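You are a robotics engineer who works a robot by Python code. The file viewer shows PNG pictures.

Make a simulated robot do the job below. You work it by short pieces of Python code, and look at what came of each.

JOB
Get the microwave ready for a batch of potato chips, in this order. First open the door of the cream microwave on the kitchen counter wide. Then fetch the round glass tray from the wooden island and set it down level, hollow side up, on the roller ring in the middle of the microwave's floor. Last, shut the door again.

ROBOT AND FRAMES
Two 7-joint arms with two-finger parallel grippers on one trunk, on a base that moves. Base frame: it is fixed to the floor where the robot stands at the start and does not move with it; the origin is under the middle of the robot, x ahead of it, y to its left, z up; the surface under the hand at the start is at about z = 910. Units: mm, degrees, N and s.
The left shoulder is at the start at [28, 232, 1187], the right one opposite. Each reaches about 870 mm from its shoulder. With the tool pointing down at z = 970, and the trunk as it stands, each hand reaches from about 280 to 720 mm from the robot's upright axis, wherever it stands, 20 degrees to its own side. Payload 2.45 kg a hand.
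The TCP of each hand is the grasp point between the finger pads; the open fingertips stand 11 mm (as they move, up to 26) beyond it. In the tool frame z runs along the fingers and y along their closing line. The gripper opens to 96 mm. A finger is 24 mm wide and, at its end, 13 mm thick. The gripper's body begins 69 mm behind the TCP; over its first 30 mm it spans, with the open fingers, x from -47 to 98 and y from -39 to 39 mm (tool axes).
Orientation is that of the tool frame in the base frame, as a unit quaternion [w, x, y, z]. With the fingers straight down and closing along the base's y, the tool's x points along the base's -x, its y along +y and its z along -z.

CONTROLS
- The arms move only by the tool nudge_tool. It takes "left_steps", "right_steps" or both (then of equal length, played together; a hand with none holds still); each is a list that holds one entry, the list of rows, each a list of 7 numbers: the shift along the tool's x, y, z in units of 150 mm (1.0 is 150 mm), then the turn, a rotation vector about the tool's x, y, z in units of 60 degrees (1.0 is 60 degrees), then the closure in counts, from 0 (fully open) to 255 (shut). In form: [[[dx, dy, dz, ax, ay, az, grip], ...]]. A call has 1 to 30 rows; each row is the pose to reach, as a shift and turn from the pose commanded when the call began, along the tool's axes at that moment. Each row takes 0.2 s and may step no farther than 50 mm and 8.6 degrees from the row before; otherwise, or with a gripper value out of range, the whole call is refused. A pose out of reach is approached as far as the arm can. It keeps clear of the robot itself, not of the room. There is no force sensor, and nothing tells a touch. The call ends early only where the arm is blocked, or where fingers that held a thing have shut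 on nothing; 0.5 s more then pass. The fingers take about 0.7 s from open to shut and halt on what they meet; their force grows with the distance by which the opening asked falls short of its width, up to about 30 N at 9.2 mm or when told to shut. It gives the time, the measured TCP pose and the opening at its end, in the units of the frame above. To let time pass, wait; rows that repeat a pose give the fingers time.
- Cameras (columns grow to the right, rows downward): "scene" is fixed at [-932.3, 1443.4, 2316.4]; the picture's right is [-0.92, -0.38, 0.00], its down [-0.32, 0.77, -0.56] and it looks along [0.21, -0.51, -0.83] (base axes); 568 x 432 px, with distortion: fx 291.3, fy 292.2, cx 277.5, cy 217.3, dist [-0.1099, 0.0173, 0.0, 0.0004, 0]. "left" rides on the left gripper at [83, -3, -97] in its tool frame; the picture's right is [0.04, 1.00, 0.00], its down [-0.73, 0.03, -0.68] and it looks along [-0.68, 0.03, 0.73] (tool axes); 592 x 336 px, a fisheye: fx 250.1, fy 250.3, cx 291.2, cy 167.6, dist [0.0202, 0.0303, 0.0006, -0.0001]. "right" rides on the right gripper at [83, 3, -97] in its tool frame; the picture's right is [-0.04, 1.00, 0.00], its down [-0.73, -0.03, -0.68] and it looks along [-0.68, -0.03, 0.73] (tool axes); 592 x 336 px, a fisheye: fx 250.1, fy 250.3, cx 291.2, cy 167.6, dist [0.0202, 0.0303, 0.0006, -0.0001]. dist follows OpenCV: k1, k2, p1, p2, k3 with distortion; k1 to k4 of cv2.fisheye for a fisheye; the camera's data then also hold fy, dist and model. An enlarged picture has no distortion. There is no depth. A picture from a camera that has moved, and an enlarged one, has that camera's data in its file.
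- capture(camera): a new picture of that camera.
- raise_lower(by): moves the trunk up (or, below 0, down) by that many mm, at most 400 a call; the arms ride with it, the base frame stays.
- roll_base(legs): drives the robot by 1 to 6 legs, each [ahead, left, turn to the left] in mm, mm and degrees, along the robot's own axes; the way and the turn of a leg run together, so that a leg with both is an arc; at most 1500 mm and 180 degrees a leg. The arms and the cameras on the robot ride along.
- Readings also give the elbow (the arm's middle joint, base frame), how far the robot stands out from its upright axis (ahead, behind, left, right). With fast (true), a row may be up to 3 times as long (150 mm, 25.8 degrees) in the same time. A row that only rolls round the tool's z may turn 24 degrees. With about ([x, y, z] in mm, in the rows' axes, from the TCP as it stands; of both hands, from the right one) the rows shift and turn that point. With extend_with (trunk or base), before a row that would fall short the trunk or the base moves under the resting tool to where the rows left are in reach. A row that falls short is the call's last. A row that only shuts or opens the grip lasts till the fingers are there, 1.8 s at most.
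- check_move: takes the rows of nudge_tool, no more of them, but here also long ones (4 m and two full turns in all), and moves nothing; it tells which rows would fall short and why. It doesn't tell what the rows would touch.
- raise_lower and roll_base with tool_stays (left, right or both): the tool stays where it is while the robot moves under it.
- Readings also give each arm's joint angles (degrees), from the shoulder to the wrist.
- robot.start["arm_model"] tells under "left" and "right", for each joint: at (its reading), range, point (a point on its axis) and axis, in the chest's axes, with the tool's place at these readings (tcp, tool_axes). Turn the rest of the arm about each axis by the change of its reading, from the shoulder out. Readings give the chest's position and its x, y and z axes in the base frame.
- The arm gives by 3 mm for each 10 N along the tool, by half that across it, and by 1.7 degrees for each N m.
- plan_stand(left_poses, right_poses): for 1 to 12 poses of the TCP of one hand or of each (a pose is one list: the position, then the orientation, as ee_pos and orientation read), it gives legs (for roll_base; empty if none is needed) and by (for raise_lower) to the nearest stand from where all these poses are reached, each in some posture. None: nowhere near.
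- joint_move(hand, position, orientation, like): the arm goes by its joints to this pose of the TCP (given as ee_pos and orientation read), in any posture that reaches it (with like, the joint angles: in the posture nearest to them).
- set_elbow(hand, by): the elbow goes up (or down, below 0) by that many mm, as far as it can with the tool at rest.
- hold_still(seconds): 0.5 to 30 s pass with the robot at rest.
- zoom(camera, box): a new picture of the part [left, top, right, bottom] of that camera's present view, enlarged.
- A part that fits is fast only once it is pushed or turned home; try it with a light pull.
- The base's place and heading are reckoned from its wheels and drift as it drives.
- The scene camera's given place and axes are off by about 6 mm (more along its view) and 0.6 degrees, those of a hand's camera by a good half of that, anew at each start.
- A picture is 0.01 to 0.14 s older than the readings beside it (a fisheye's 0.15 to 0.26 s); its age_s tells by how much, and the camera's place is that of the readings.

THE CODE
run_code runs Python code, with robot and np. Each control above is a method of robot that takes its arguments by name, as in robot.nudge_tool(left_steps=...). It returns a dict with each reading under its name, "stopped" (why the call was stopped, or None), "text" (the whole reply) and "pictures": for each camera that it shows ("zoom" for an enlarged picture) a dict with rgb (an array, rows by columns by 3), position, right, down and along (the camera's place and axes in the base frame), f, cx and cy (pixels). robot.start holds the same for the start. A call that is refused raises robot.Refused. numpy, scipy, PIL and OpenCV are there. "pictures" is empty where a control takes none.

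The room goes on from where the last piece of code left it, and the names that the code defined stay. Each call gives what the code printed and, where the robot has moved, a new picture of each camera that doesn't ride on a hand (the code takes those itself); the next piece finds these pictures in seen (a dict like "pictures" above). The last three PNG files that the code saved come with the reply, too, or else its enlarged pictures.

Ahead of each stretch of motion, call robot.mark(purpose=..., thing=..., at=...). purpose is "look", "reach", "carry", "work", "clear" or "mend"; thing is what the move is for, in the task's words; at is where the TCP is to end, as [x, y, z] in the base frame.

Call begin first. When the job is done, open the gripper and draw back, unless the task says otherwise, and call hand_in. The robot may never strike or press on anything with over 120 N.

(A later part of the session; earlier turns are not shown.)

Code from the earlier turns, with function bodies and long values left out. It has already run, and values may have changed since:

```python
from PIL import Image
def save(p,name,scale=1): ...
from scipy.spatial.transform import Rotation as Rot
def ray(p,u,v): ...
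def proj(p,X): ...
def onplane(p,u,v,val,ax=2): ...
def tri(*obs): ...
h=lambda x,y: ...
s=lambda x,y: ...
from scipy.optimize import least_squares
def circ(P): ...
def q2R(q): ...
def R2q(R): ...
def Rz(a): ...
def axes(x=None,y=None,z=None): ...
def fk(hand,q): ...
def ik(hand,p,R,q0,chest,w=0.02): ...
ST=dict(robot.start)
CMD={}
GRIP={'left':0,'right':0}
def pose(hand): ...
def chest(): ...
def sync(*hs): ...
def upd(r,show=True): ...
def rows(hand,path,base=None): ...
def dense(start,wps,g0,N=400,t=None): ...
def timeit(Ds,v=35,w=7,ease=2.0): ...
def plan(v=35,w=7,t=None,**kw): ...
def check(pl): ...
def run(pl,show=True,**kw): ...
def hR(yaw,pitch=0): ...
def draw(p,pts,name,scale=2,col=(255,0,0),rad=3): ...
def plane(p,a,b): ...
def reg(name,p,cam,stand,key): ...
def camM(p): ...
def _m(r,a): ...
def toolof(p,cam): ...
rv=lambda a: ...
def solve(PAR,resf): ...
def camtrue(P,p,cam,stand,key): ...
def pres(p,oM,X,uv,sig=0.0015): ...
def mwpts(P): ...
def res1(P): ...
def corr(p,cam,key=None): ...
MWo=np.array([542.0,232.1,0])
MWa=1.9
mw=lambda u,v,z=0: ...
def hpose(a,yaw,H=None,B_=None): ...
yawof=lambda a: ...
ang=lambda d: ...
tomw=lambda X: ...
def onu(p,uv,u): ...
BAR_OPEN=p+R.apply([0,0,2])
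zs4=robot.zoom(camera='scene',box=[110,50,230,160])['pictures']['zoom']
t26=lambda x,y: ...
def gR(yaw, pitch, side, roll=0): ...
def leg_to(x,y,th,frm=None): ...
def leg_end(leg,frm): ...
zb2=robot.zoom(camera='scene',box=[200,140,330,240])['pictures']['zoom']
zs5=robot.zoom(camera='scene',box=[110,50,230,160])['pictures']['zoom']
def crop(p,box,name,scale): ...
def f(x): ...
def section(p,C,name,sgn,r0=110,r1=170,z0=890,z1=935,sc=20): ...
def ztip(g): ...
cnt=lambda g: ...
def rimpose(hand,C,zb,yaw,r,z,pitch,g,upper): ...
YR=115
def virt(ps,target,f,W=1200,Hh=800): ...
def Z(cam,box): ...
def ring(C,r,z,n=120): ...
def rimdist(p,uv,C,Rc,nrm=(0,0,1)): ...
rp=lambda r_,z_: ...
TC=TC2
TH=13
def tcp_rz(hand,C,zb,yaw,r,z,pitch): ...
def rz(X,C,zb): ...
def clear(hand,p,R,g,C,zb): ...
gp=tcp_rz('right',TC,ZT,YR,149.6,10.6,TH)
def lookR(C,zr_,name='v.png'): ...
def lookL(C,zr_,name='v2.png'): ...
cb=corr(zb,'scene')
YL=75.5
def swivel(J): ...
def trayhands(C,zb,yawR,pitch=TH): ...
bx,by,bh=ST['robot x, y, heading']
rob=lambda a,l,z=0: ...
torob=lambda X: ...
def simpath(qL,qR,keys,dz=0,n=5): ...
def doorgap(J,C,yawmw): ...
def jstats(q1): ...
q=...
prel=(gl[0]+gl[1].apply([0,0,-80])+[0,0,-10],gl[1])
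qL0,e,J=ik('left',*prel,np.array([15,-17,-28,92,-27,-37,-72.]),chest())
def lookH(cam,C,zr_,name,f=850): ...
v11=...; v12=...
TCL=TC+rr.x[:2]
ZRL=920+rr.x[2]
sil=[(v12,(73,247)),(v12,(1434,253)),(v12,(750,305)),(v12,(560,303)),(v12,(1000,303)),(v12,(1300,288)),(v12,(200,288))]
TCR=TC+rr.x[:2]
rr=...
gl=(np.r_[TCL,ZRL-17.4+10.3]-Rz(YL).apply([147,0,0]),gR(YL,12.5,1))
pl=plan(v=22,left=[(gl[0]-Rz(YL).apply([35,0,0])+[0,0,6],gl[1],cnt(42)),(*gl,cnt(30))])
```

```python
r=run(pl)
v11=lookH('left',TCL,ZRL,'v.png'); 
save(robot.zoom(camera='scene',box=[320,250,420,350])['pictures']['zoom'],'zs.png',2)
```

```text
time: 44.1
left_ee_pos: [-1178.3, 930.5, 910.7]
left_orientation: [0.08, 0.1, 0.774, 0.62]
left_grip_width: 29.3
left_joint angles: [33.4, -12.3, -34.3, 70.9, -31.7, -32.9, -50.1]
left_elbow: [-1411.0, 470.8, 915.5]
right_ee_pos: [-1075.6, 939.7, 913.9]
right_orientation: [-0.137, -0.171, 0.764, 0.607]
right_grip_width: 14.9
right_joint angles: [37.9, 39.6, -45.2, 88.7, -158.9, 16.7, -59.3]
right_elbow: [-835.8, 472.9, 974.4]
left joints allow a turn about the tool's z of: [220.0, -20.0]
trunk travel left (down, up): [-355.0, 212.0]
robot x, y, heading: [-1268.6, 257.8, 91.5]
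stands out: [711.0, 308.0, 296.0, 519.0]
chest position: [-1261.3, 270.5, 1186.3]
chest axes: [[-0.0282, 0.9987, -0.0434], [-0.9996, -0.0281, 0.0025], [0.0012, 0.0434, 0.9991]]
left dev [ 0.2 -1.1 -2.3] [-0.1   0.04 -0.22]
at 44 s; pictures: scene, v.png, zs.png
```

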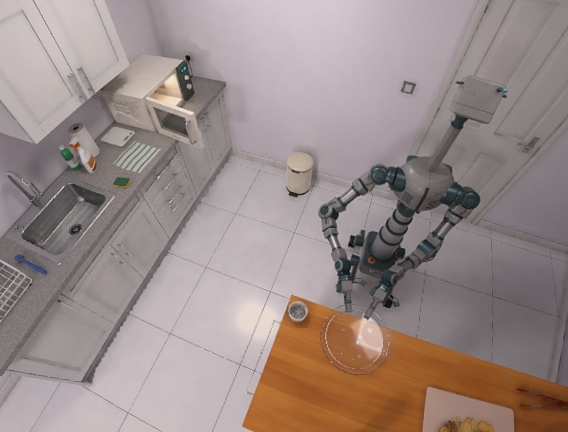

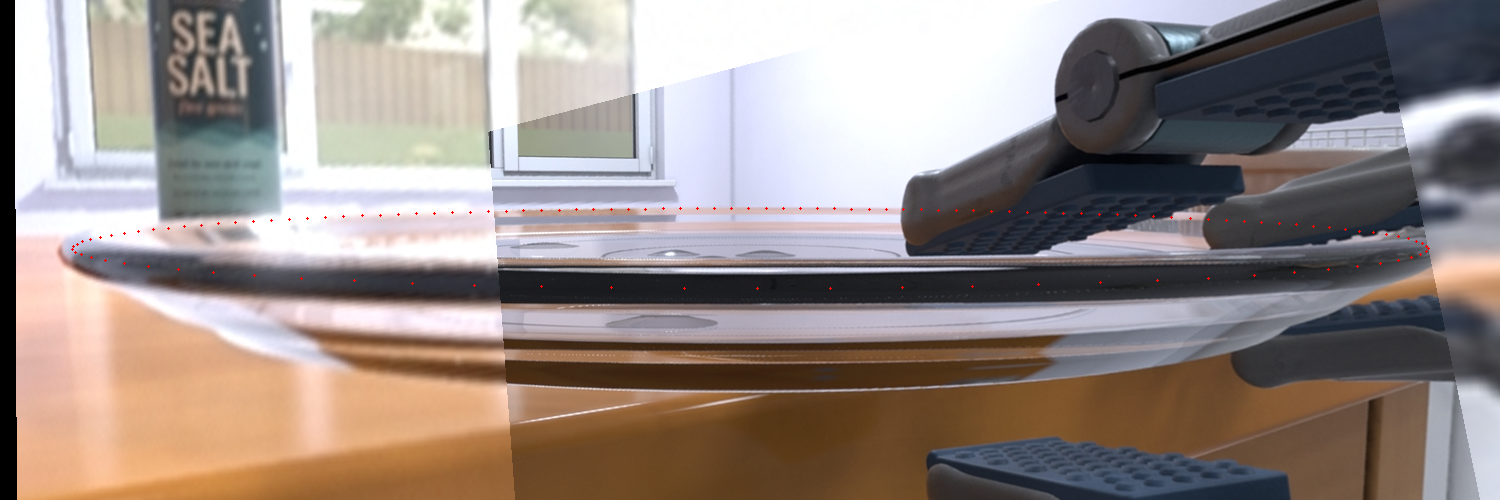

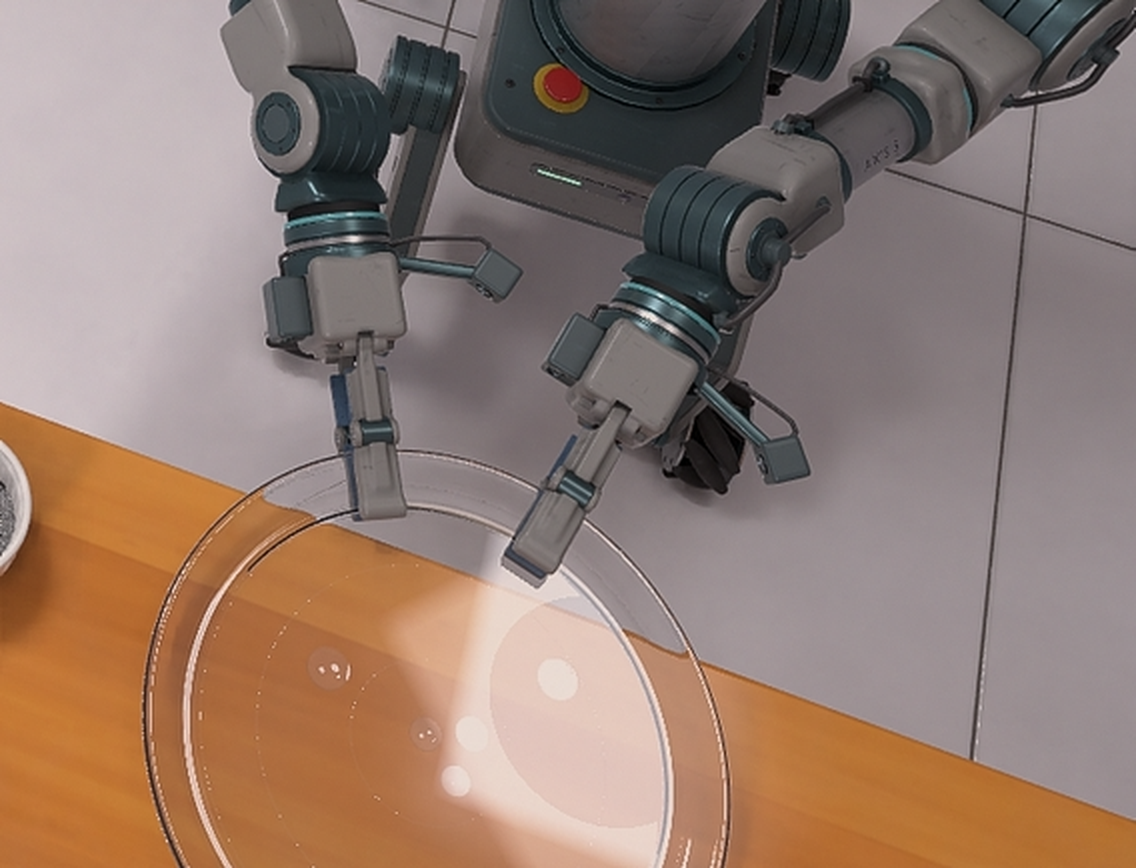

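```python
sync('left')
r=run({'left':[(gl[0]+[0,0,.5],gl[1],cnt(24)),(gl[0]+[0,0,.5],gl[1],cnt(15)),(gl[0]+[0,0,.5],gl[1],255)]},False); print(ST['left_grip_width'],ST['right_grip_width'])
robot.mark(purpose='carry',thing='round glass tray',at=mw(77,-285,975).tolist())
pl={'left':[(gl[0]+[0,0,1+dz],gR(YL,12.5-1.7*s,1),255) for dz,s in ((1.5,.5),(5,1),(10,1),(15,1))],
    'right':[(gp[0]+[0,0,4.7+dz],gR(YR,TH-2+.2*s,1),255) for dz,s in ((1.5,.5),(5,1),(10,1),(15,1))]}
check(pl); r=run(pl)
v11=lookH('left',TCL,ZRL+15,'v.png'); v12=lookH('right',TCR,920.7+15,'v2.png')
```

```text
left dev [-0.1  2.2  0.3] [-0.9   0.14  0.52]
14.9 14.9
every row is in reach
time: 47.1
left_ee_pos: [-1178.8, 933.0, 931.5]
left_orientation: [0.075, 0.096, 0.773, 0.623]
left_grip_width: 15.1
left_joint angles: [34.3, -12.6, -34.4, 73.1, -30.9, -35.8, -51.4]
left_elbow: [-1408.2, 476.3, 921.2]
right_ee_pos: [-1075.2, 939.9, 930.8]
right_orientation: [-0.139, -0.168, 0.762, 0.61]
right_grip_width: 14.9
right_joint angles: [36.6, 38.7, -40.9, 90.8, -153.5, 19.5, -66.1]
right_elbow: [-837.1, 474.4, 970.2]
left joints allow a turn about the tool's z of: [220.0, -20.0]
right joints allow a turn about the tool's z of: [250.0, -120.0]
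trunk travel left (down, up): [-355.0, 212.0]
robot x, y, heading: [-1268.6, 257.7, 91.5]
stands out: [711.0, 308.0, 296.0, 516.0]
chest position: [-1260.4, 270.2, 1186.9]
chest axes: [[-0.0282, 0.9986, -0.0445], [-0.9996, -0.0281, 0.0027], [0.0015, 0.0446, 0.999]]
left dev [-0.3  1.4  2.5] [-1.39  0.57  0.51]
right dev [ 4.   1.3 -0.8] [-1.39 -0.22  0.19]
at 47 s; pictures: scene, v.png, v2.png
```

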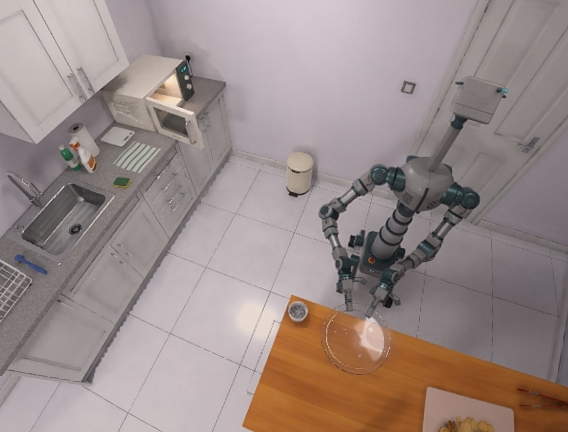

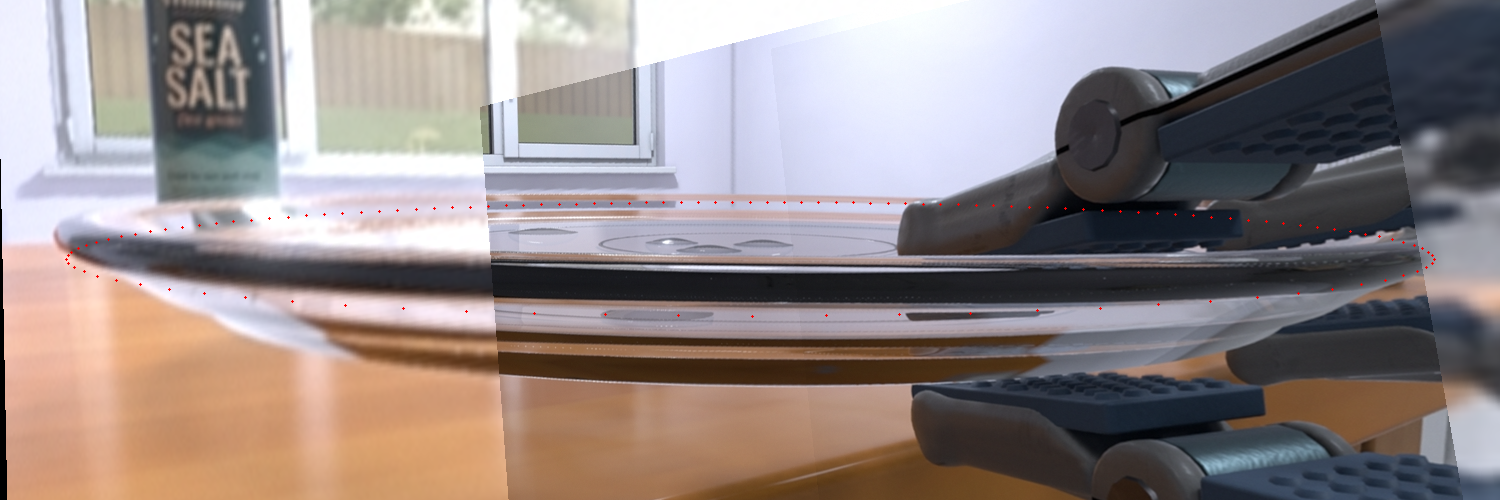

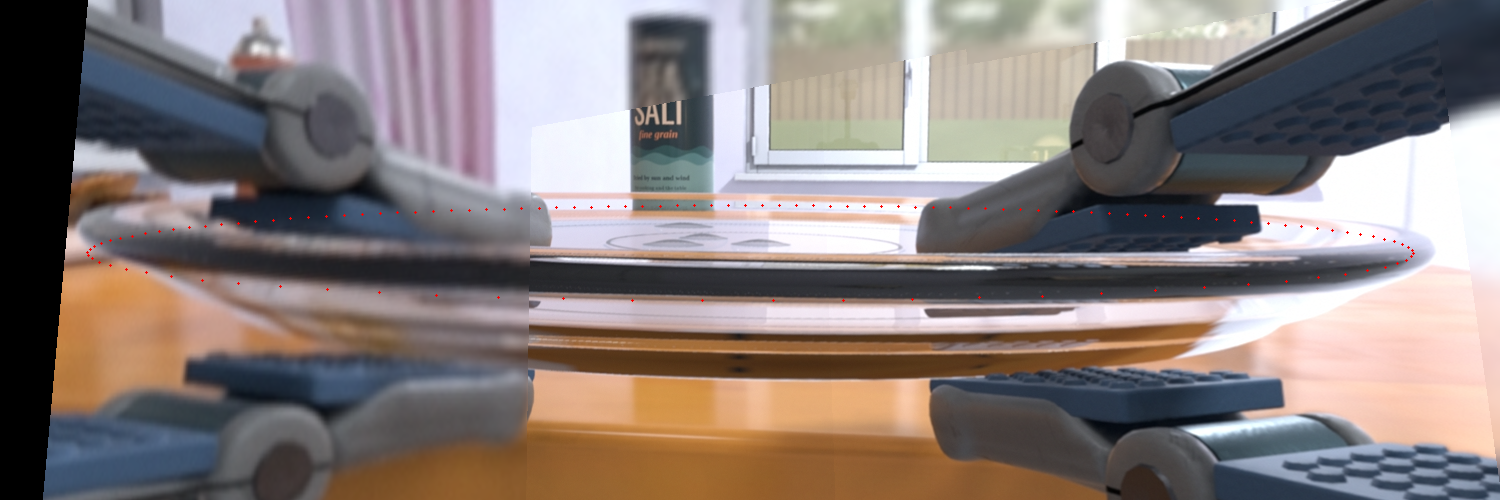

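```python
def fittray(sil,C0):
    rr=least_squares(lambda x:[rimdist(p,uv,C0+x[:3],157.9,(x[3]/100,x[4]/100,1))-2.5 for p,uv in sil],[1,1,1.,.1,.1],diff_step=None)
    n=np.array([rr.x[3]/100,rr.x[4]/100,1]); print(C0+rr.x[:3],'tilt deg',np.degrees(n[:2]),rr.fun.round(1)); return C0+rr.x[:3],n/np.linalg.norm(n)
sl=[(v11,(52,236)),(v11,(750,302)),(v11,(520,298)),(v11,(1000,300)),(v11,(1300,287)),(v11,(200,279)),(v11,(620,194)),(v11,(800,195)),(v11,(330,198))]
sr=[(v12,(74,231)),(v12,(1434,247)),(v12,(750,295)),(v12,(560,291)),(v12,(1000,294)),(v12,(1300,280)),(v12,(200,273)),(v12,(600,193)),(v12,(850,194))]
fittray(sl,np.r_[TCL,938]); fittray(sr,np.r_[TCL,938]); Cn,nn=fittray(sl+sr,np.r_[TCL,938])
INH={k:(pose(k)[1].inv().apply(Cn-pose(k)[0]),pose(k)[1].inv().apply(nn)) for k in ('left','right')}
def traynow(show=True):
    Cs=[pose(k)[0]+pose(k)[1].apply(INH[k][0]) for k in INH]; ns=[pose(k)[1].apply(INH[k][1]) for k in INH]
    if show: print('tray',np.round(Cs,1).tolist(),'tilt',np.degrees(np.array(ns)[:,:2]).round(2).tolist(),'grips',ST['left_grip_width'],ST['right_grip_width'])
    return np.mean(Cs,0),np.mean(ns,0)
def both(wps,v=25,w=3,C0=None):
    C0=traynow(False)[0] if C0 is None else C0
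    tr=timeit([dense((C0,Rot.identity()),[(c,R,0) for c,R in wps],0,N=1500)],v,w,ease=3)[0]
    return {k:[(c+R.apply(CMD[k][0]-C0),R*CMD[k][1],GRIP[k]) for c,R,_ in tr] for k in ('left','right')}
yawhand=lambda k:ang(pose(k)[1].apply([0,0,1]))
print(yawhand('right')-bh,yawhand('left')-bh)
dyaw=30-(yawhand('right')-bh)
pl=both([(Cn+[-12,-4,35],Rz(dyaw*.12)),(rob(800,0,1020),Rz(dyaw))]); print(len(pl['left'])); check(pl)
```

```text
[-1141.048  1074.577   937.53 ] tilt deg [0.647 0.216] [-0.  -0.   0.  -0.1  0.   0.1  0.  -0.   0. ]
[-1140.656  1073.79    938.915] tilt deg [ 0.329 -0.007] [-0.  -0.  -0.1 -0.2  0.   0.1  0.2  0.  -0. ]
[-1140.948  1073.896   938.194] tilt deg [0.47  0.183] [ 0.   0.2  0.2  0.2  0.4  0.2 -0.8 -1.1 -0.4 -0.1  0.1 -0.3 -0.4 -0.3 -0.4  0.1  0.9  1.3]
23.76997494711418 -15.443930002232193
10
every row is in reach
at 47 s; pictures: scene
```

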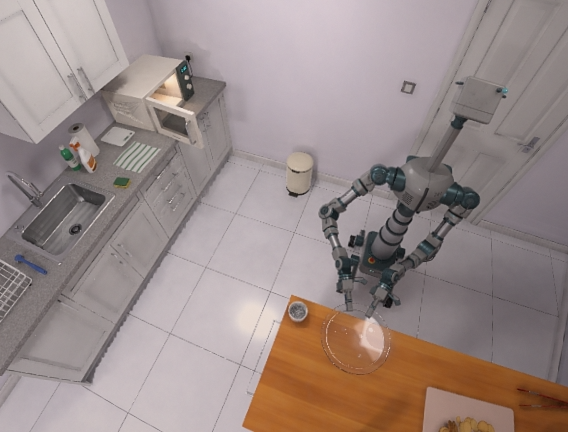

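```python
def levelrot(n):
    a=np.cross(n,[0,0,1]); return Rot.from_rotvec(a)
pl=both([(Cn+[-12,-4,35],Rz(dyaw*.12)),(rob(800,0,1020),Rz(dyaw)*levelrot(nn))],v=20)
r=run(pl); Cn,nn=traynow()
def armJ(k):
    cp,cR=chest(); return (cR@fk(k,ST[k+'_joint angles'])[2].T).T+cp
print(swivel(armJ('left')),swivel(armJ('right')),doorgap(armJ('left'),Cn,bh),torob(Cn))
v11=lookH('left',Cn,Cn[2],'v.png'); v12=lookH('right',Cn,Cn[2],'v2.png')
```

```text
time: 49.8
left_ee_pos: [-1312.9, 913.7, 1012.1]
left_orientation: [0.045, 0.052, 0.775, 0.628]
left_grip_width: 15.1
left_joint angles: [32.7, 1.3, -30.4, 99.2, -15.9, -52.8, -60.7]
left_elbow: [-1495.6, 472.8, 905.3]
right_ee_pos: [-1211.2, 931.3, 1012.5]
right_orientation: [-0.171, -0.212, 0.75, 0.602]
right_grip_width: 14.5
right_joint angles: [43.8, 25.6, -40.9, 96.5, -155.3, 36.2, -69.1]
right_elbow: [-908.8, 522.8, 964.6]
left joints allow a turn about the tool's z of: [220.0, -50.0]
right joints allow a turn about the tool's z of: [150.0, -120.0]
trunk travel left (down, up): [-355.0, 212.0]
robot x, y, heading: [-1268.6, 257.7, 91.5]
stands out: [705.0, 308.0, 298.0, 443.0]
chest position: [-1262.5, 270.5, 1187.3]
chest axes: [[-0.0281, 0.9986, -0.0442], [-0.9996, -0.0281, 0.0007], [-0.0005, 0.0442, 0.999]]
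left dev [-1.6  1.8  2. ] [-1.4   0.36  0.38]
right dev [ 2.2  1.7 -1. ] [-1.36 -0.16  0.39]
tray [[-1290.3, 1057.8, 1019.7], [-1291.6, 1057.0, 1020.1]] tilt [[-0.06, -0.05], [0.22, -0.0]] grips 15.1 14.5
(17, 231) (-45, 225) -40 [ 800.028    1.514 1019.894]
at 50 s; pictures: scene, v.png, v2.png
```

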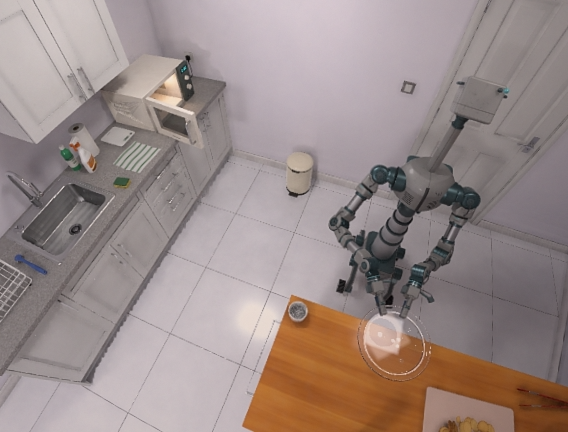

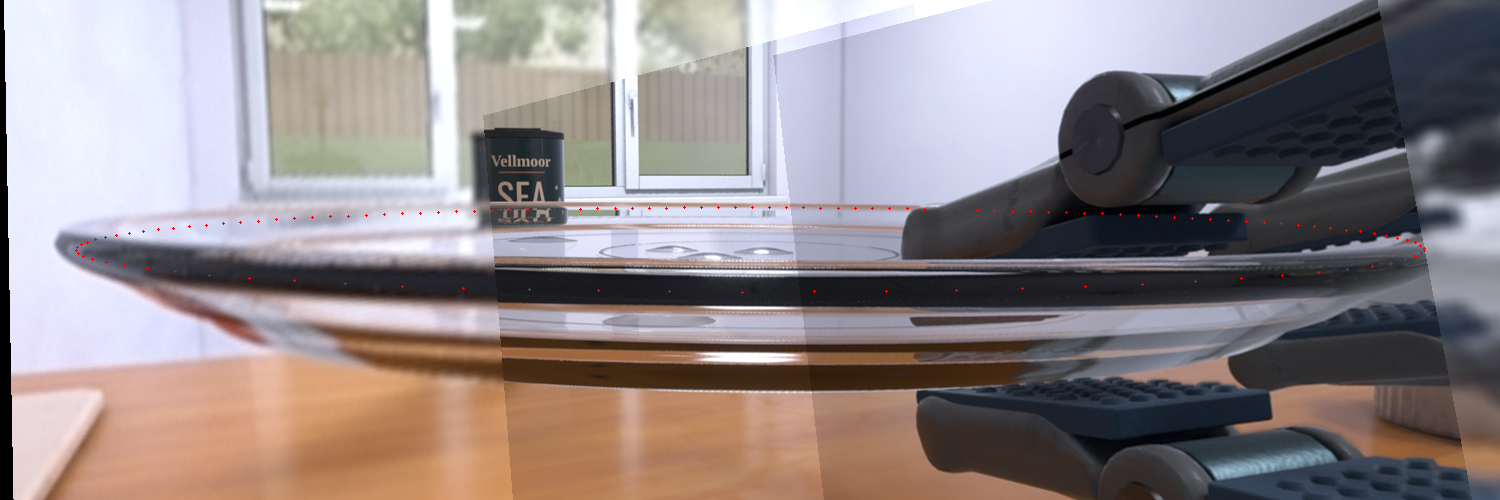

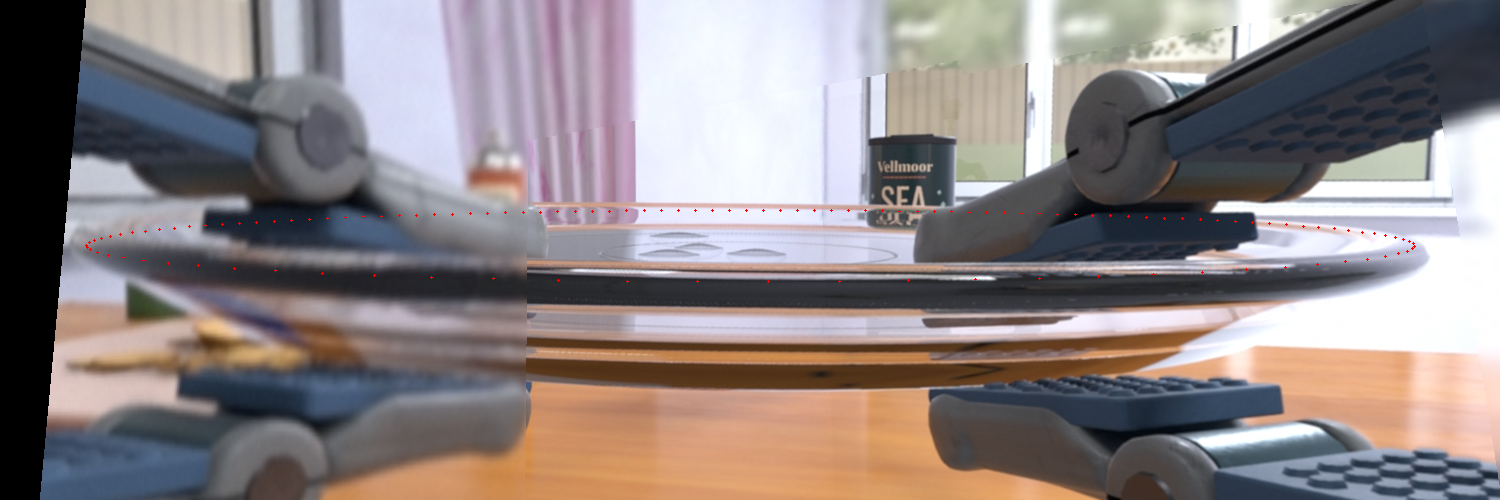

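```python
def roll(legs,show=False,**kw):
    b0=ST['robot x, y, heading']; r=upd(robot.roll_base(legs=legs,**kw),show); b1=ST['robot x, y, heading']; A=Rz(b1[2]-b0[2])
    for k in CMD: CMD[k]=(A.apply(CMD[k][0]-[b0[0],b0[1],0])+[b1[0],b1[1],0],A*CMD[k][1])
    global bx,by,bh; bx,by,bh=b1
    print('base',b1,'stopped',r['stopped'],r.get('cut short')); return r
r=roll([leg_to(-905,-5,1.6)],True); Cn,nn=traynow()
```

```text
time: 54.3
left_ee_pos: [-248.1, 56.7, 1012.3]
left_orientation: [0.47, 0.578, 0.518, 0.419]
left_grip_width: 15.1
left_joint angles: [32.6, 1.4, -30.3, 99.4, -15.9, -52.8, -60.7]
left_elbow: [-690.6, 233.2, 907.8]
right_ee_pos: [-227.7, -43.6, 1011.8]
right_orientation: [0.298, 0.373, 0.686, 0.549]
right_grip_width: 14.5
right_joint angles: [44.0, 25.4, -41.0, 96.4, -155.3, 36.3, -69.1]
right_elbow: [-629.0, -357.8, 965.7]
trunk travel left (down, up): [-355.0, 212.0]
robot x, y, heading: [-903.1, -8.0, 2.8]
stands out: [706.0, 308.0, 299.0, 442.0]
chest position: [-889.6, -6.4, 1187.0]
chest axes: [[0.9978, 0.05, -0.0443], [-0.05, 0.9987, 0.0004], [0.0443, 0.0018, 0.999]]
cut short: leg 1
base [-903.1, -8.0, 2.8] stopped None leg 1
tray [[-103.5, 37.9, 1020.0], [-103.9, 39.7, 1018.8]] tilt [[-0.11, -0.04], [0.16, -0.08]] grips 15.1 14.5
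at 54 s; pictures: scene
```

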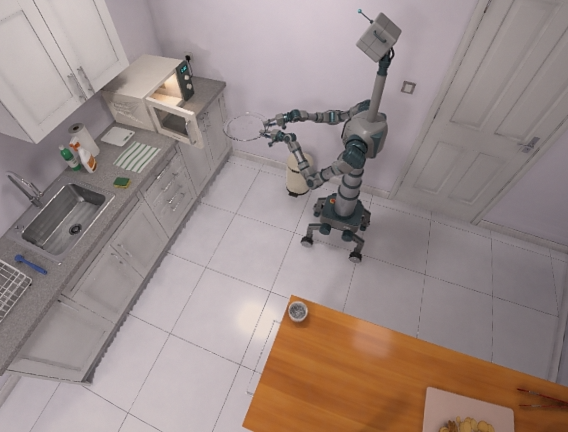

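```python
def wide(cam): return [Z(cam,[440,30,592,200]),Z(cam,[200,0,440,60])]
va=virt(wide('right'),mw(27,-230,1060),1500,1300,700); vb=virt(wide('left'),mw(27,-230,1060),1500,1300,700)
CAV=np.array([mw(27,-28,956),mw(27,-393,956),mw(27,-28,1183),mw(27,-393,1183),mw(0,-424.7,1193.4),mw(0,-424.7,1156.1)])
draw(va,CAV,'v.png',1,rad=2); draw(vb,CAV,'v2.png',1,rad=2)
zs8=Z('scene',[270,140,390,270]); save(zs8,'zs.png',2)
```

```text
at 54 s; pictures: v.png, v2.png, zs.png
```

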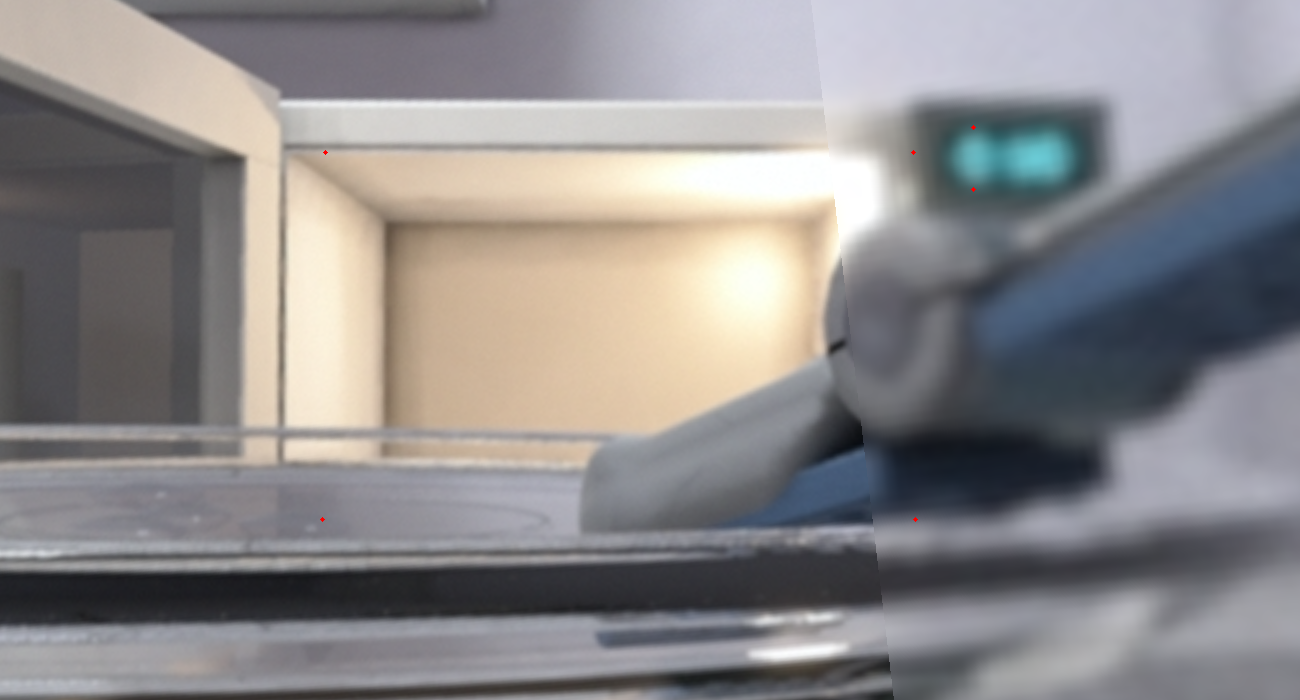

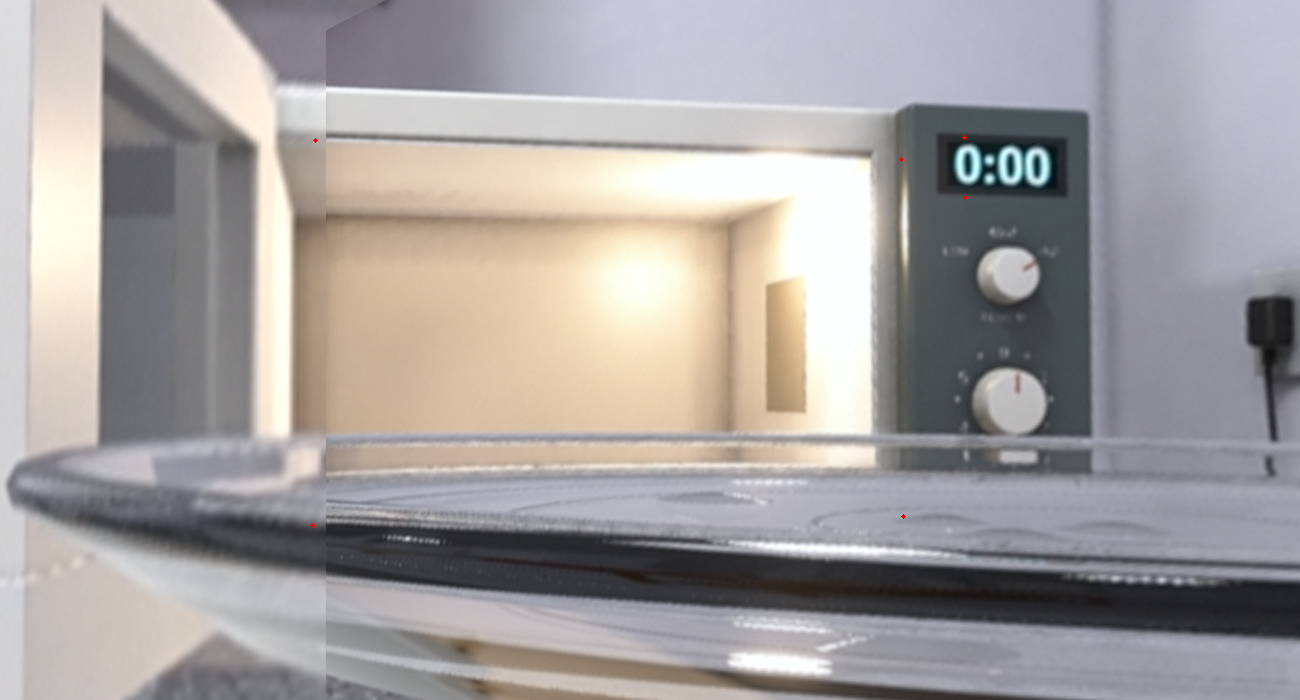

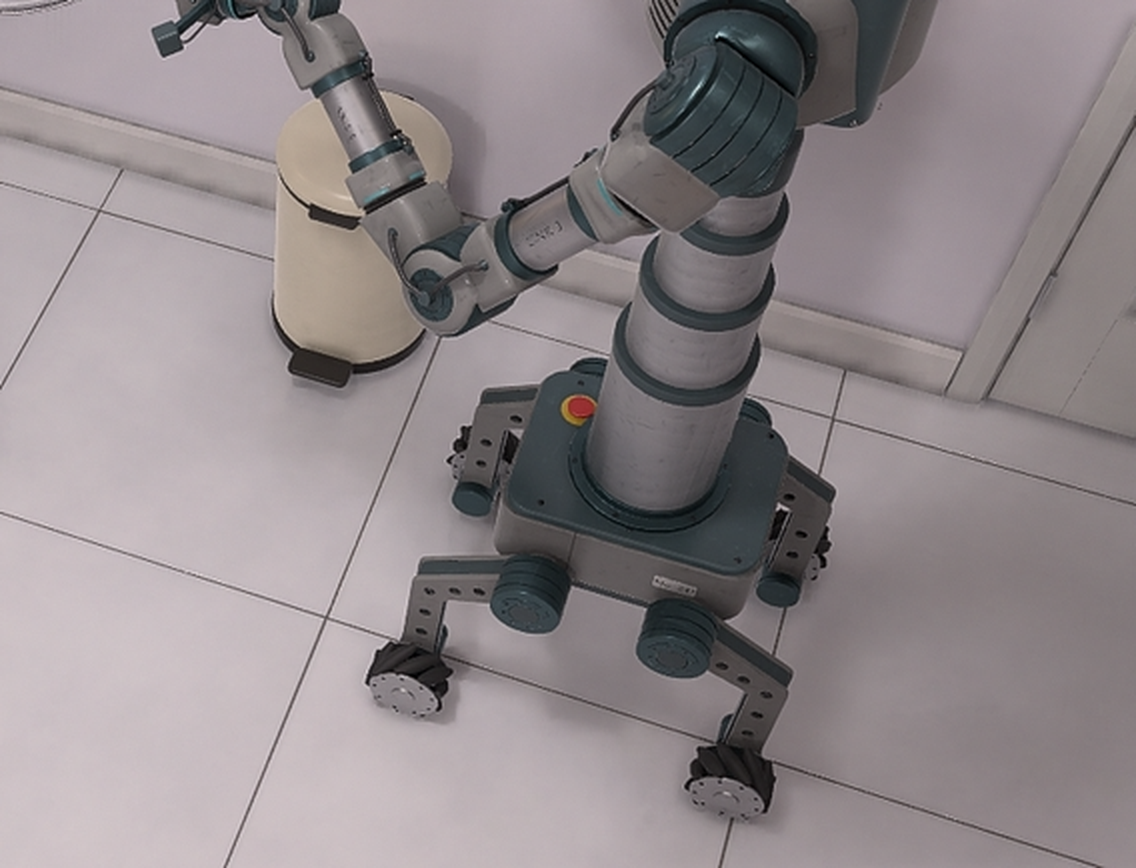

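```python
MW0=(MWo.copy(),MWa)
def fitmw(obs,prior=(30,30,1.5,2)):
    def f(x):
        out=[]
        for p,uv,L in obs:
            X=MWo+[x[0],x[1],x[3]]+Rz(MWa+x[2]).apply(L); out+=list((proj(p,X)[0]-uv)/p['f']/.002)
        return np.r_[out,x/np.array(prior)]
    rr=least_squares(f,[1,1,.1,.1]); sd=np.sqrt(np.diag(np.linalg.inv(rr.jac.T@rr.jac))); print('shift',rr.x.round(2),'sd',sd.round(2),rr.fun.round(1)); return MWo+[rr.x[0],rr.x[1],0],MWa+rr.x[2]
o_,a_=fitmw([(va,(288,150),(27,-28,1183)),(va,(386,222),(385,-28,1183)),(va,(812,221),(385,-393,1183)),(vb,(871,156),(27,-393,1183)),(vb,(729,223),(385,-393,1183)),(vb,(937,134),(0,-424.7,1193.4)),(vb,(938,194),(0,-424.7,1156.1)),(vb,(296,213),(385,-28,1183))])
A=Rz(MW0[1]-a_); print('true base by hands',A.apply(np.array([bx,by,0])-o_)+MW0[0],bh+MW0[1]-a_)
def truebase(p,f_,r_):
    f0,r0=onplane(cb,*h(152,632),50),onplane(cb,*h(513,760),50); f1,r1=onplane(p,*h(*f_),50),onplane(p,*h(*r_),50)
    da=ang(f1-r1)-ang(f0-r0); return (f1+r1)/2+Rz(da).apply(np.array([2,-4.6,50])-(f0+r0)/2),da-.1
print('true base by scene',truebase(zs8,(406,696),(729,800)))
print('pedal',onplane(zs8,*h(289,371),25),onplane(zs8,*h(343,385),25))
c4=corr(zs4,'scene'); print('door free edge',tomw(onplane(c4,*h(775,517),1213)),tomw(onplane(c4,*h(761,536),1213)),'handle',tomw(BAR_OPEN))
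# postures
def setswivel(k,q,p,R,ch,target):
    cp,cR=ch; pl_=cR.T@(p-cp); Rl=cR.T@R.as_matrix()
    def sw(q):
        J=(cR@fk(k,q)[2].T).T+cp; s,e,w=J[1],J[3],J[5]; a=(w-s)/np.linalg.norm(w-s); b=e-s-a*((e-s)@a); dn=np.array([0,0,-1.])+a*a[2]; dn/=np.linalg.norm(dn); return np.degrees(np.arctan2(b@np.cross(a,dn),b@dn)),J
    def f(q):
        a,b,_=fk(k,q); return np.r_[a-pl_,3*np.degrees(Rot.from_matrix(b@Rl.T).as_rotvec()),sw(q)[0]-target]
    q=least_squares(f,q).x; return q,sw(q)[1]
for Xc,dz in ((900,0),(925,0),(945,0),(900,-100),(940,-100),(965,-100)):
  for zc in (1020,985):
    out=[]
    for k in ('left','right'):
        q=np.array(ST[k+'_joint angles'])
        for t in (.25,.5,.75,1):
            p=pose(k)[0]+(rob(Xc,0,zc)-Cn)*t; ch=(chest()[0]+[0,0,dz*t],chest()[1]); q,e,J=ik(k,p,pose(k)[1],q,ch)
        out+=[q.round(),round(e,1),swivel(J)]
        if k=='left': out+=['gap',doorgap(J,rob(Xc,0),bh),[doorgap(setswivel(k,q,p,pose(k)[1],ch,s_)[1],rob(Xc,0),bh) for s_ in (0,10)]]
    print(Xc,dz,zc,*out)
```

```text
shift [-10.43  20.09   0.63  -0.43] sd [2.91 1.4  0.28 0.81] [-0.1  0.1 -0.2 -1.   0.2 -0.5  0.5  0.4  0.2 -0.3 -0.2  0.4 -0.5  0.5  0.2 -0.4 -0.3  0.7  0.4 -0.2]
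true base by hands [-895.436  -12.328    0.   ] 2.171038916096072
true base by scene (array([-897.194,  -18.705,   50.   ]), np.float64(1.810789626282483))
pedal [-329.024 -259.921   25.   ] [-414.599 -266.467   25.   ]
door free edge [-401.7   22.4 1213. ] [-403.7   49.3 1213. ] handle [-363.9   89.1 1090.7]
900 0 1020 [ 47.  -3. -28.  71. -14. -39. -59.] 0.0 (18, 167) gap -28 [23, -6] [  60.   20.  -51.   66. -135.   22.  -83.] 0.0 (-53, 154)
900 0 985 [ 45.  -4. -28.  68. -18. -35. -56.] 0.0 (17, 158) gap -23 [23, -5] [  59.   20.  -55.   63. -134.   16.  -83.] 0.0 (-56, 146)
925 0 1020 [ 51.  -4. -28.  62. -14. -35. -58.] 0.0 (18, 145) gap -19 [27, 2] [  65.   18.  -56.   56. -123.   17.  -93.] 0.0 (-56, 129)
925 0 985 [ 49.  -5. -27.  59. -18. -31. -55.] 0.0 (17, 136) gap -12 [27, 4] [  66.   18.  -64.   53. -117.   10.  -93.] 0.0 (-64, 119)
945 0 1020 [ 55.  -6. -27.  55. -14. -31. -57.] 0.0 (18, 124) gap -9 [30, 9] [  67.   13.  -52.   47. -109.   17. -111.] 0.0 (-52, 103)
945 0 985 [ 54.  -7. -26.  50. -19. -26. -54.] 0.0 (17, 113) gap -2 [31, 11] [  64.   10.  -47.   42. -100.   16. -126.] 0.1 (-46, 90)
900 -100 1020 [ 55.  -3. -27.  76.  -7. -51. -64.] 0.0 (19, 178) gap -24 [32, 3] [  66.   20.  -45.   71. -134.   34.  -83.] 0.0 (-48, 167)
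900 -100 985 [ 52.  -3. -28.  75.  -9. -47. -63.] 0.0 (19, 176) gap -14 [36, 10] [  64.   20.  -47.   70. -135.   30.  -83.] 0.0 (-49, 164)
940 -100 1020 [ 61.  -5. -27.  62.  -6. -44. -64.] 0.0 (20, 144) gap -19 [30, 5] [  72.   15.  -47.   56. -123.   29.  -96.] 0.0 (-48, 127)
940 -100 985 [ 58.  -5. -27.  61.  -8. -40. -62.] 0.0 (20, 141) gap -18 [30, 5] [  70.   15.  -49.   54. -121.   25.  -97.] 0.0 (-50, 124)
965 -100 1020 [ 66.  -6. -26.  52.  -6. -38. -63.] 0.0 (21, 117) gap -8 [33, 13] [  75.   10.  -44.   43. -113.   27. -110.] 0.0 (-45, 91)
965 -100 985 [ 63.  -6. -27.  50.  -8. -34. -61.] 0.0 (20, 113) gap -6 [33, 13] [  73.    9.  -45.   41. -109.   24. -115.] 0.0 (-45, 87)
at 54 s; pictures: none, as the robot has not moved
```

```python
MWo,MWa=o_,a_
hub=mw(206,-210.5); robot.mark(purpose='carry',thing='round glass tray',at=mw(77,-285,975).tolist())
pl=both([(rob(922,2,1020),Rz(30-(yawhand('right')-bh)))],v=20); check(pl); r=run(pl,False); Cn,nn=traynow()
print(swivel(armJ('left')),doorgap(armJ('left'),Cn,bh),ST['left_elbow'])
if not r['stopped']:
    r=upd(robot.set_elbow(hand='left',by=-20)); Cn,nn=traynow()
    print(swivel(armJ('left')),swivel(armJ('right')),doorgap(armJ('left'),Cn,bh),torob(Cn),torob(ST['left_elbow']))
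```

```text
every row is in reach
left dev [-0.6  6.3  0.1] [0.68 2.77 0.68]
right dev [ 3.1  2.5 -4.4] [-0.58  3.06  0.75]
tray [[15.5, 37.5, 1014.7], [17.9, 38.8, 1013.0]] tilt [[1.31, -0.29], [1.7, 0.19]] grips 15.1 14.5
(19, 156) -24 [-614.9, 203.6, 980.7]
time: 57.3
left_ee_pos: [-129.2, 56.0, 1010.6]
left_orientation: [0.462, 0.585, 0.522, 0.415]
left_grip_width: 14.8
left_joint angles: [47.8, -8.5, -19.2, 66.7, -13.3, -37.3, -69.4]
left_elbow: [-624.2, 178.2, 969.9]
right_ee_pos: [-105.9, -45.4, 1009.4]
right_orientation: [0.29, 0.379, 0.691, 0.542]
right_grip_width: 14.0
right_joint angles: [64.4, 18.8, -55.2, 60.3, -128.0, 20.3, -86.7]
right_elbow: [-559.6, -311.6, 1046.3]
trunk travel left (down, up): [-355.0, 212.0]
robot x, y, heading: [-903.0, -8.3, 2.8]
stands out: [827.0, 307.0, 294.0, 403.0]
chest position: [-888.3, -8.3, 1186.8]
chest axes: [[0.9977, 0.0504, -0.0455], [-0.0504, 0.9987, 0.0012], [0.0455, 0.0011, 0.999]]
tray [[15.6, 37.2, 1014.9], [18.1, 38.0, 1012.8]] tilt [[1.18, -0.52], [1.63, 0.24]] grips 14.8 14.0
(8, 156) (-56, 139) 6 [ 921.046    0.579 1013.841] [287.663 172.354 969.9  ]
at 57 s; pictures: scene
```

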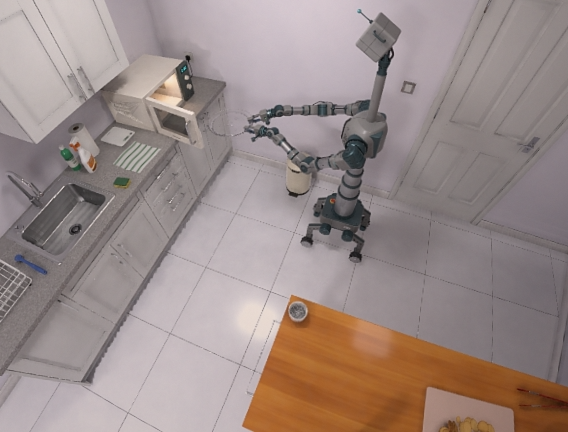

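```python
v11=lookH('left',Cn,Cn[2],'v.png'); v12=lookH('right',Cn,Cn[2],'v2.png')
zs9=Z('scene',[270,125,350,190])
J=armJ('left'); A=Rz(MW0[1]-MWa); T=lambda X:A.apply(np.array(X)-MWo)+MW0[0]
axn=np.cross(J[3]-J[1],J[5]-J[3]); axn/=np.linalg.norm(axn); axn*=np.sign(axn[1]); print(axn,torob(J[3]),torob(J[5]))
draw(zs9,[T(J[3]+axn*s) for s in (0,30,40,50,60)]+[T(J[5])],'zs.png',2.2,rad=2)
```

```text
[0.283 0.949 0.137] [290.198 171.405 970.763] [ 573.602   58.305 1061.558]
at 57 s; pictures: v.png, v2.png, zs.png
```

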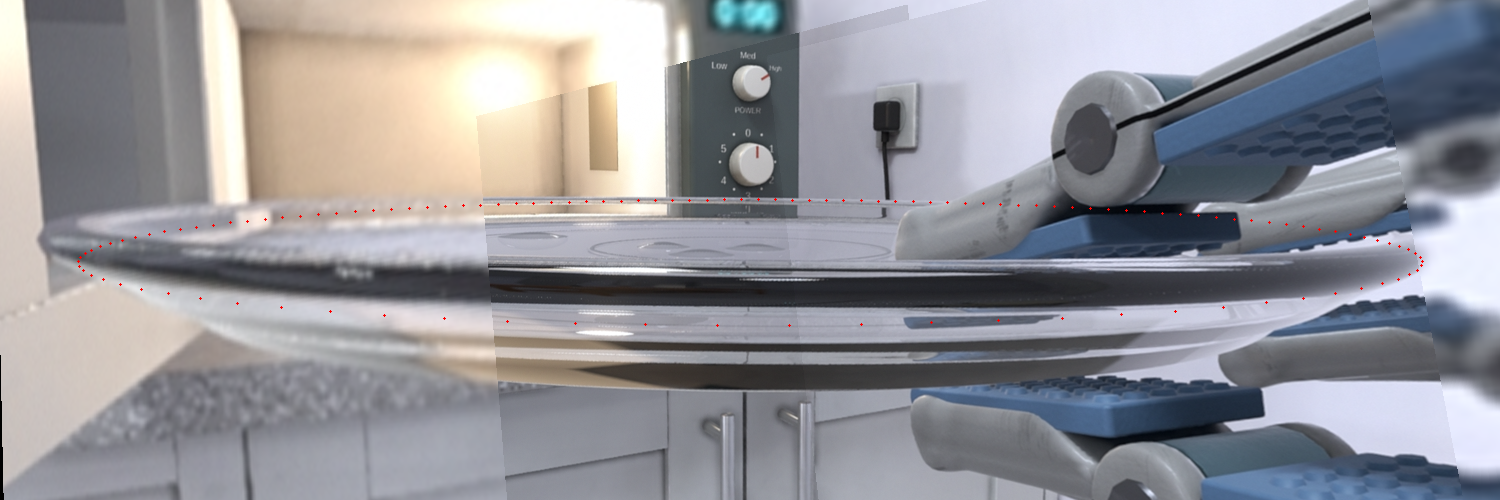

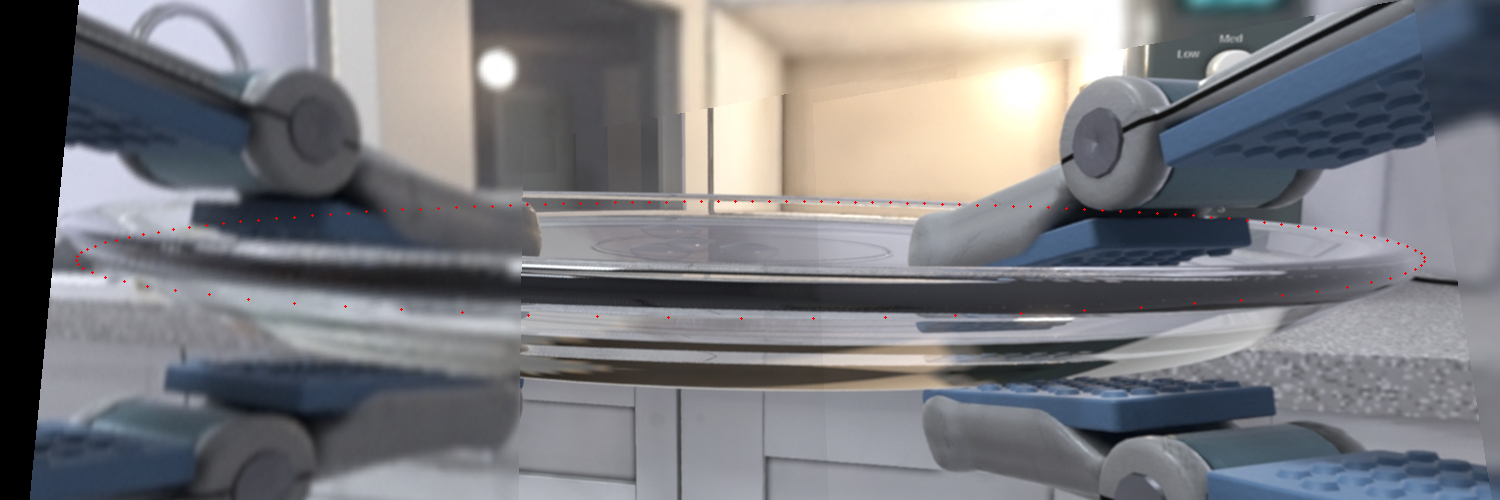

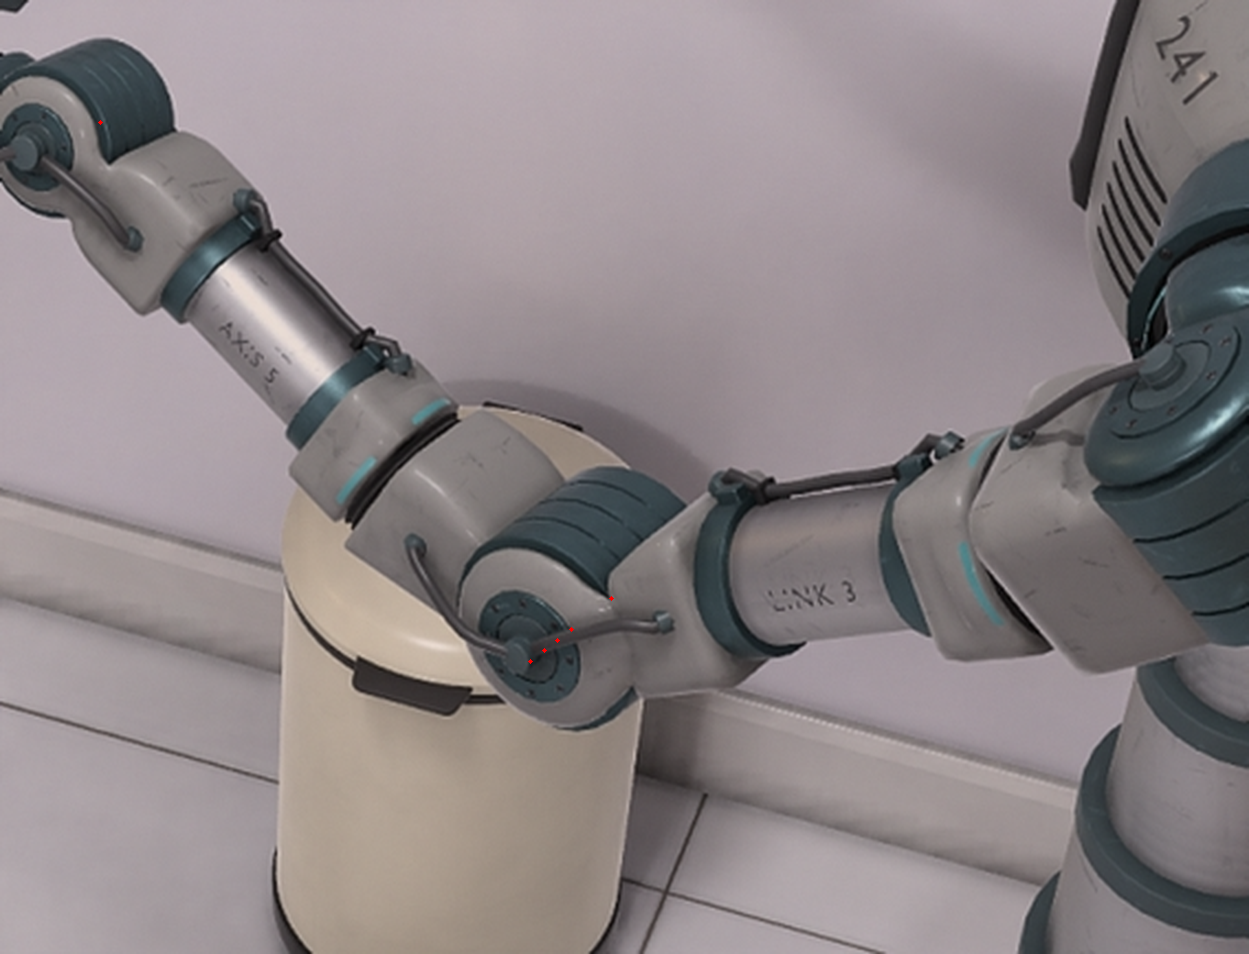

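```python
sl=[(v11,(38,240)),(v11,(750,306)),(v11,(520,304)),(v11,(1000,305)),(v11,(1300,290)),(v11,(200,283)),(v11,(620,197)),(v11,(780,198)),(v11,(330,200))]
sr=[(v12,(1424,262)),(v12,(750,307)),(v12,(560,302)),(v12,(1000,310)),(v12,(1300,301)),(v12,(200,277)),(v12,(600,191)),(v12,(850,196))]
C2,n2=fittray(sl+sr,Cn); print('tcp radii',[np.linalg.norm((pose(k)[0]-C2)[:2]).round(1) for k in ('left','right')],'slip',C2-Cn)
def stand_for(u,v,yaw=None):
    yaw=MWa if yaw is None else yaw; t=torob(traynow(False)[0]); X=mw(u,v)-Rz(yaw).apply([t[0],t[1],0]); return X[0],X[1],yaw
if np.linalg.norm(C2-Cn)<4:
    s_=stand_for(-110,-211); print(s_,leg_to(*s_))
    r=roll([leg_to(*s_)]); Cn,nn=traynow(); print(tomw(Cn))
```

```text
[  16.41    40.464 1015.818] tilt deg [ 0.782 -1.019] [-0.   0.1  0.4  0.2  0.2  0.2 -0.4 -0.4 -0.3  0.  -0.5 -0.4 -0.2  0.5 -0.4  0.6  0.6]
tcp radii [np.float64(146.4), np.float64(149.4)] slip [-0.409  2.892  1.977]
(np.float64(-489.139977682458), np.float64(-4.67493472538861), np.float64(2.528961083903927)) [413.58149712166056, -15.618061367794077, -0.27103891609607267]
base [-672.8, -2.7, 2.9] stopped stopped in leg 1: the robot was blocked; the commanded pose is now the measured one None
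tray [[247.4, 36.5, 1007.6], [247.9, 37.7, 1005.0]] tilt [[3.96, -0.77], [4.52, 0.8]] grips 14.8 13.7
[-293.1 -202.4 1006.3]
at 65 s; pictures: scene
```

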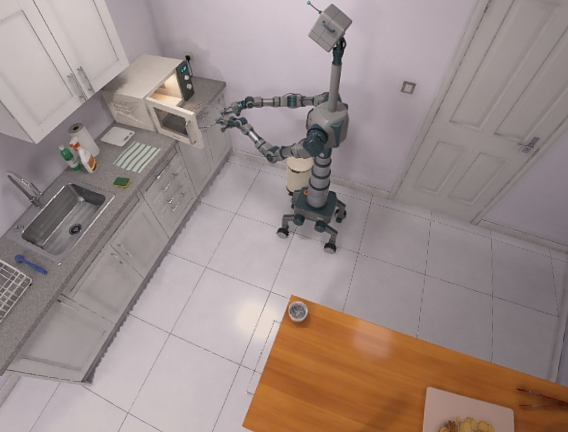

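```python
print(r['text'])
zb3=robot.zoom(camera='scene',box=[200,140,330,240])['pictures']['zoom']
zs10=robot.zoom(camera='scene',box=[110,50,230,160])['pictures']['zoom']
Image.fromarray(np.vstack([np.hstack([zb2['rgb'],zb3['rgb']]),np.hstack([zs5['rgb'],zs10['rgb']])]).astype(np.uint8)).save('cmp.png')
zs11=Z('scene',[265,170,360,260]); save(zs11,'zs.png',2.2)
v11=lookH('left',Cn,Cn[2],'v.png'); v12=lookH('right',Cn,Cn[2],'v2.png')
Image.fromarray(np.vstack([np.array(Image.open('v.png')),np.array(Image.open('v2.png'))])).save('vv.png')
import os; os.remove('v.png'); os.remove('v2.png')
```

```text
time: 65.1
left_ee_pos: [102.7, 56.2, 1010.4]
left_orientation: [0.449, 0.597, 0.53, 0.4]
left_grip_width: 14.8
left_joint angles: [48.9, -8.4, -19.5, 66.7, -11.2, -40.8, -70.6]
left_elbow: [-388.5, 182.4, 976.6]
right_ee_pos: [123.8, -45.5, 1008.7]
right_orientation: [0.275, 0.392, 0.701, 0.529]
right_grip_width: 13.7
right_joint angles: [65.6, 18.9, -56.0, 59.9, -126.2, 23.1, -86.4]
right_elbow: [-329.5, -308.7, 1053.4]
trunk travel left (down, up): [-355.0, 212.0]
robot x, y, heading: [-672.8, -2.7, 2.9]
stands out: [829.0, 310.0, 295.0, 403.0]
chest position: [-658.8, -5.7, 1186.4]
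chest axes: [[0.9978, 0.0469, -0.0464], [-0.0469, 0.9989, 0.0009], [0.0464, 0.0012, 0.9989]]
stopped in leg 1: the robot was blocked; the commanded pose is now the measured one
at 65 s; pictures: cmp.png, zs.png, vv.png
```

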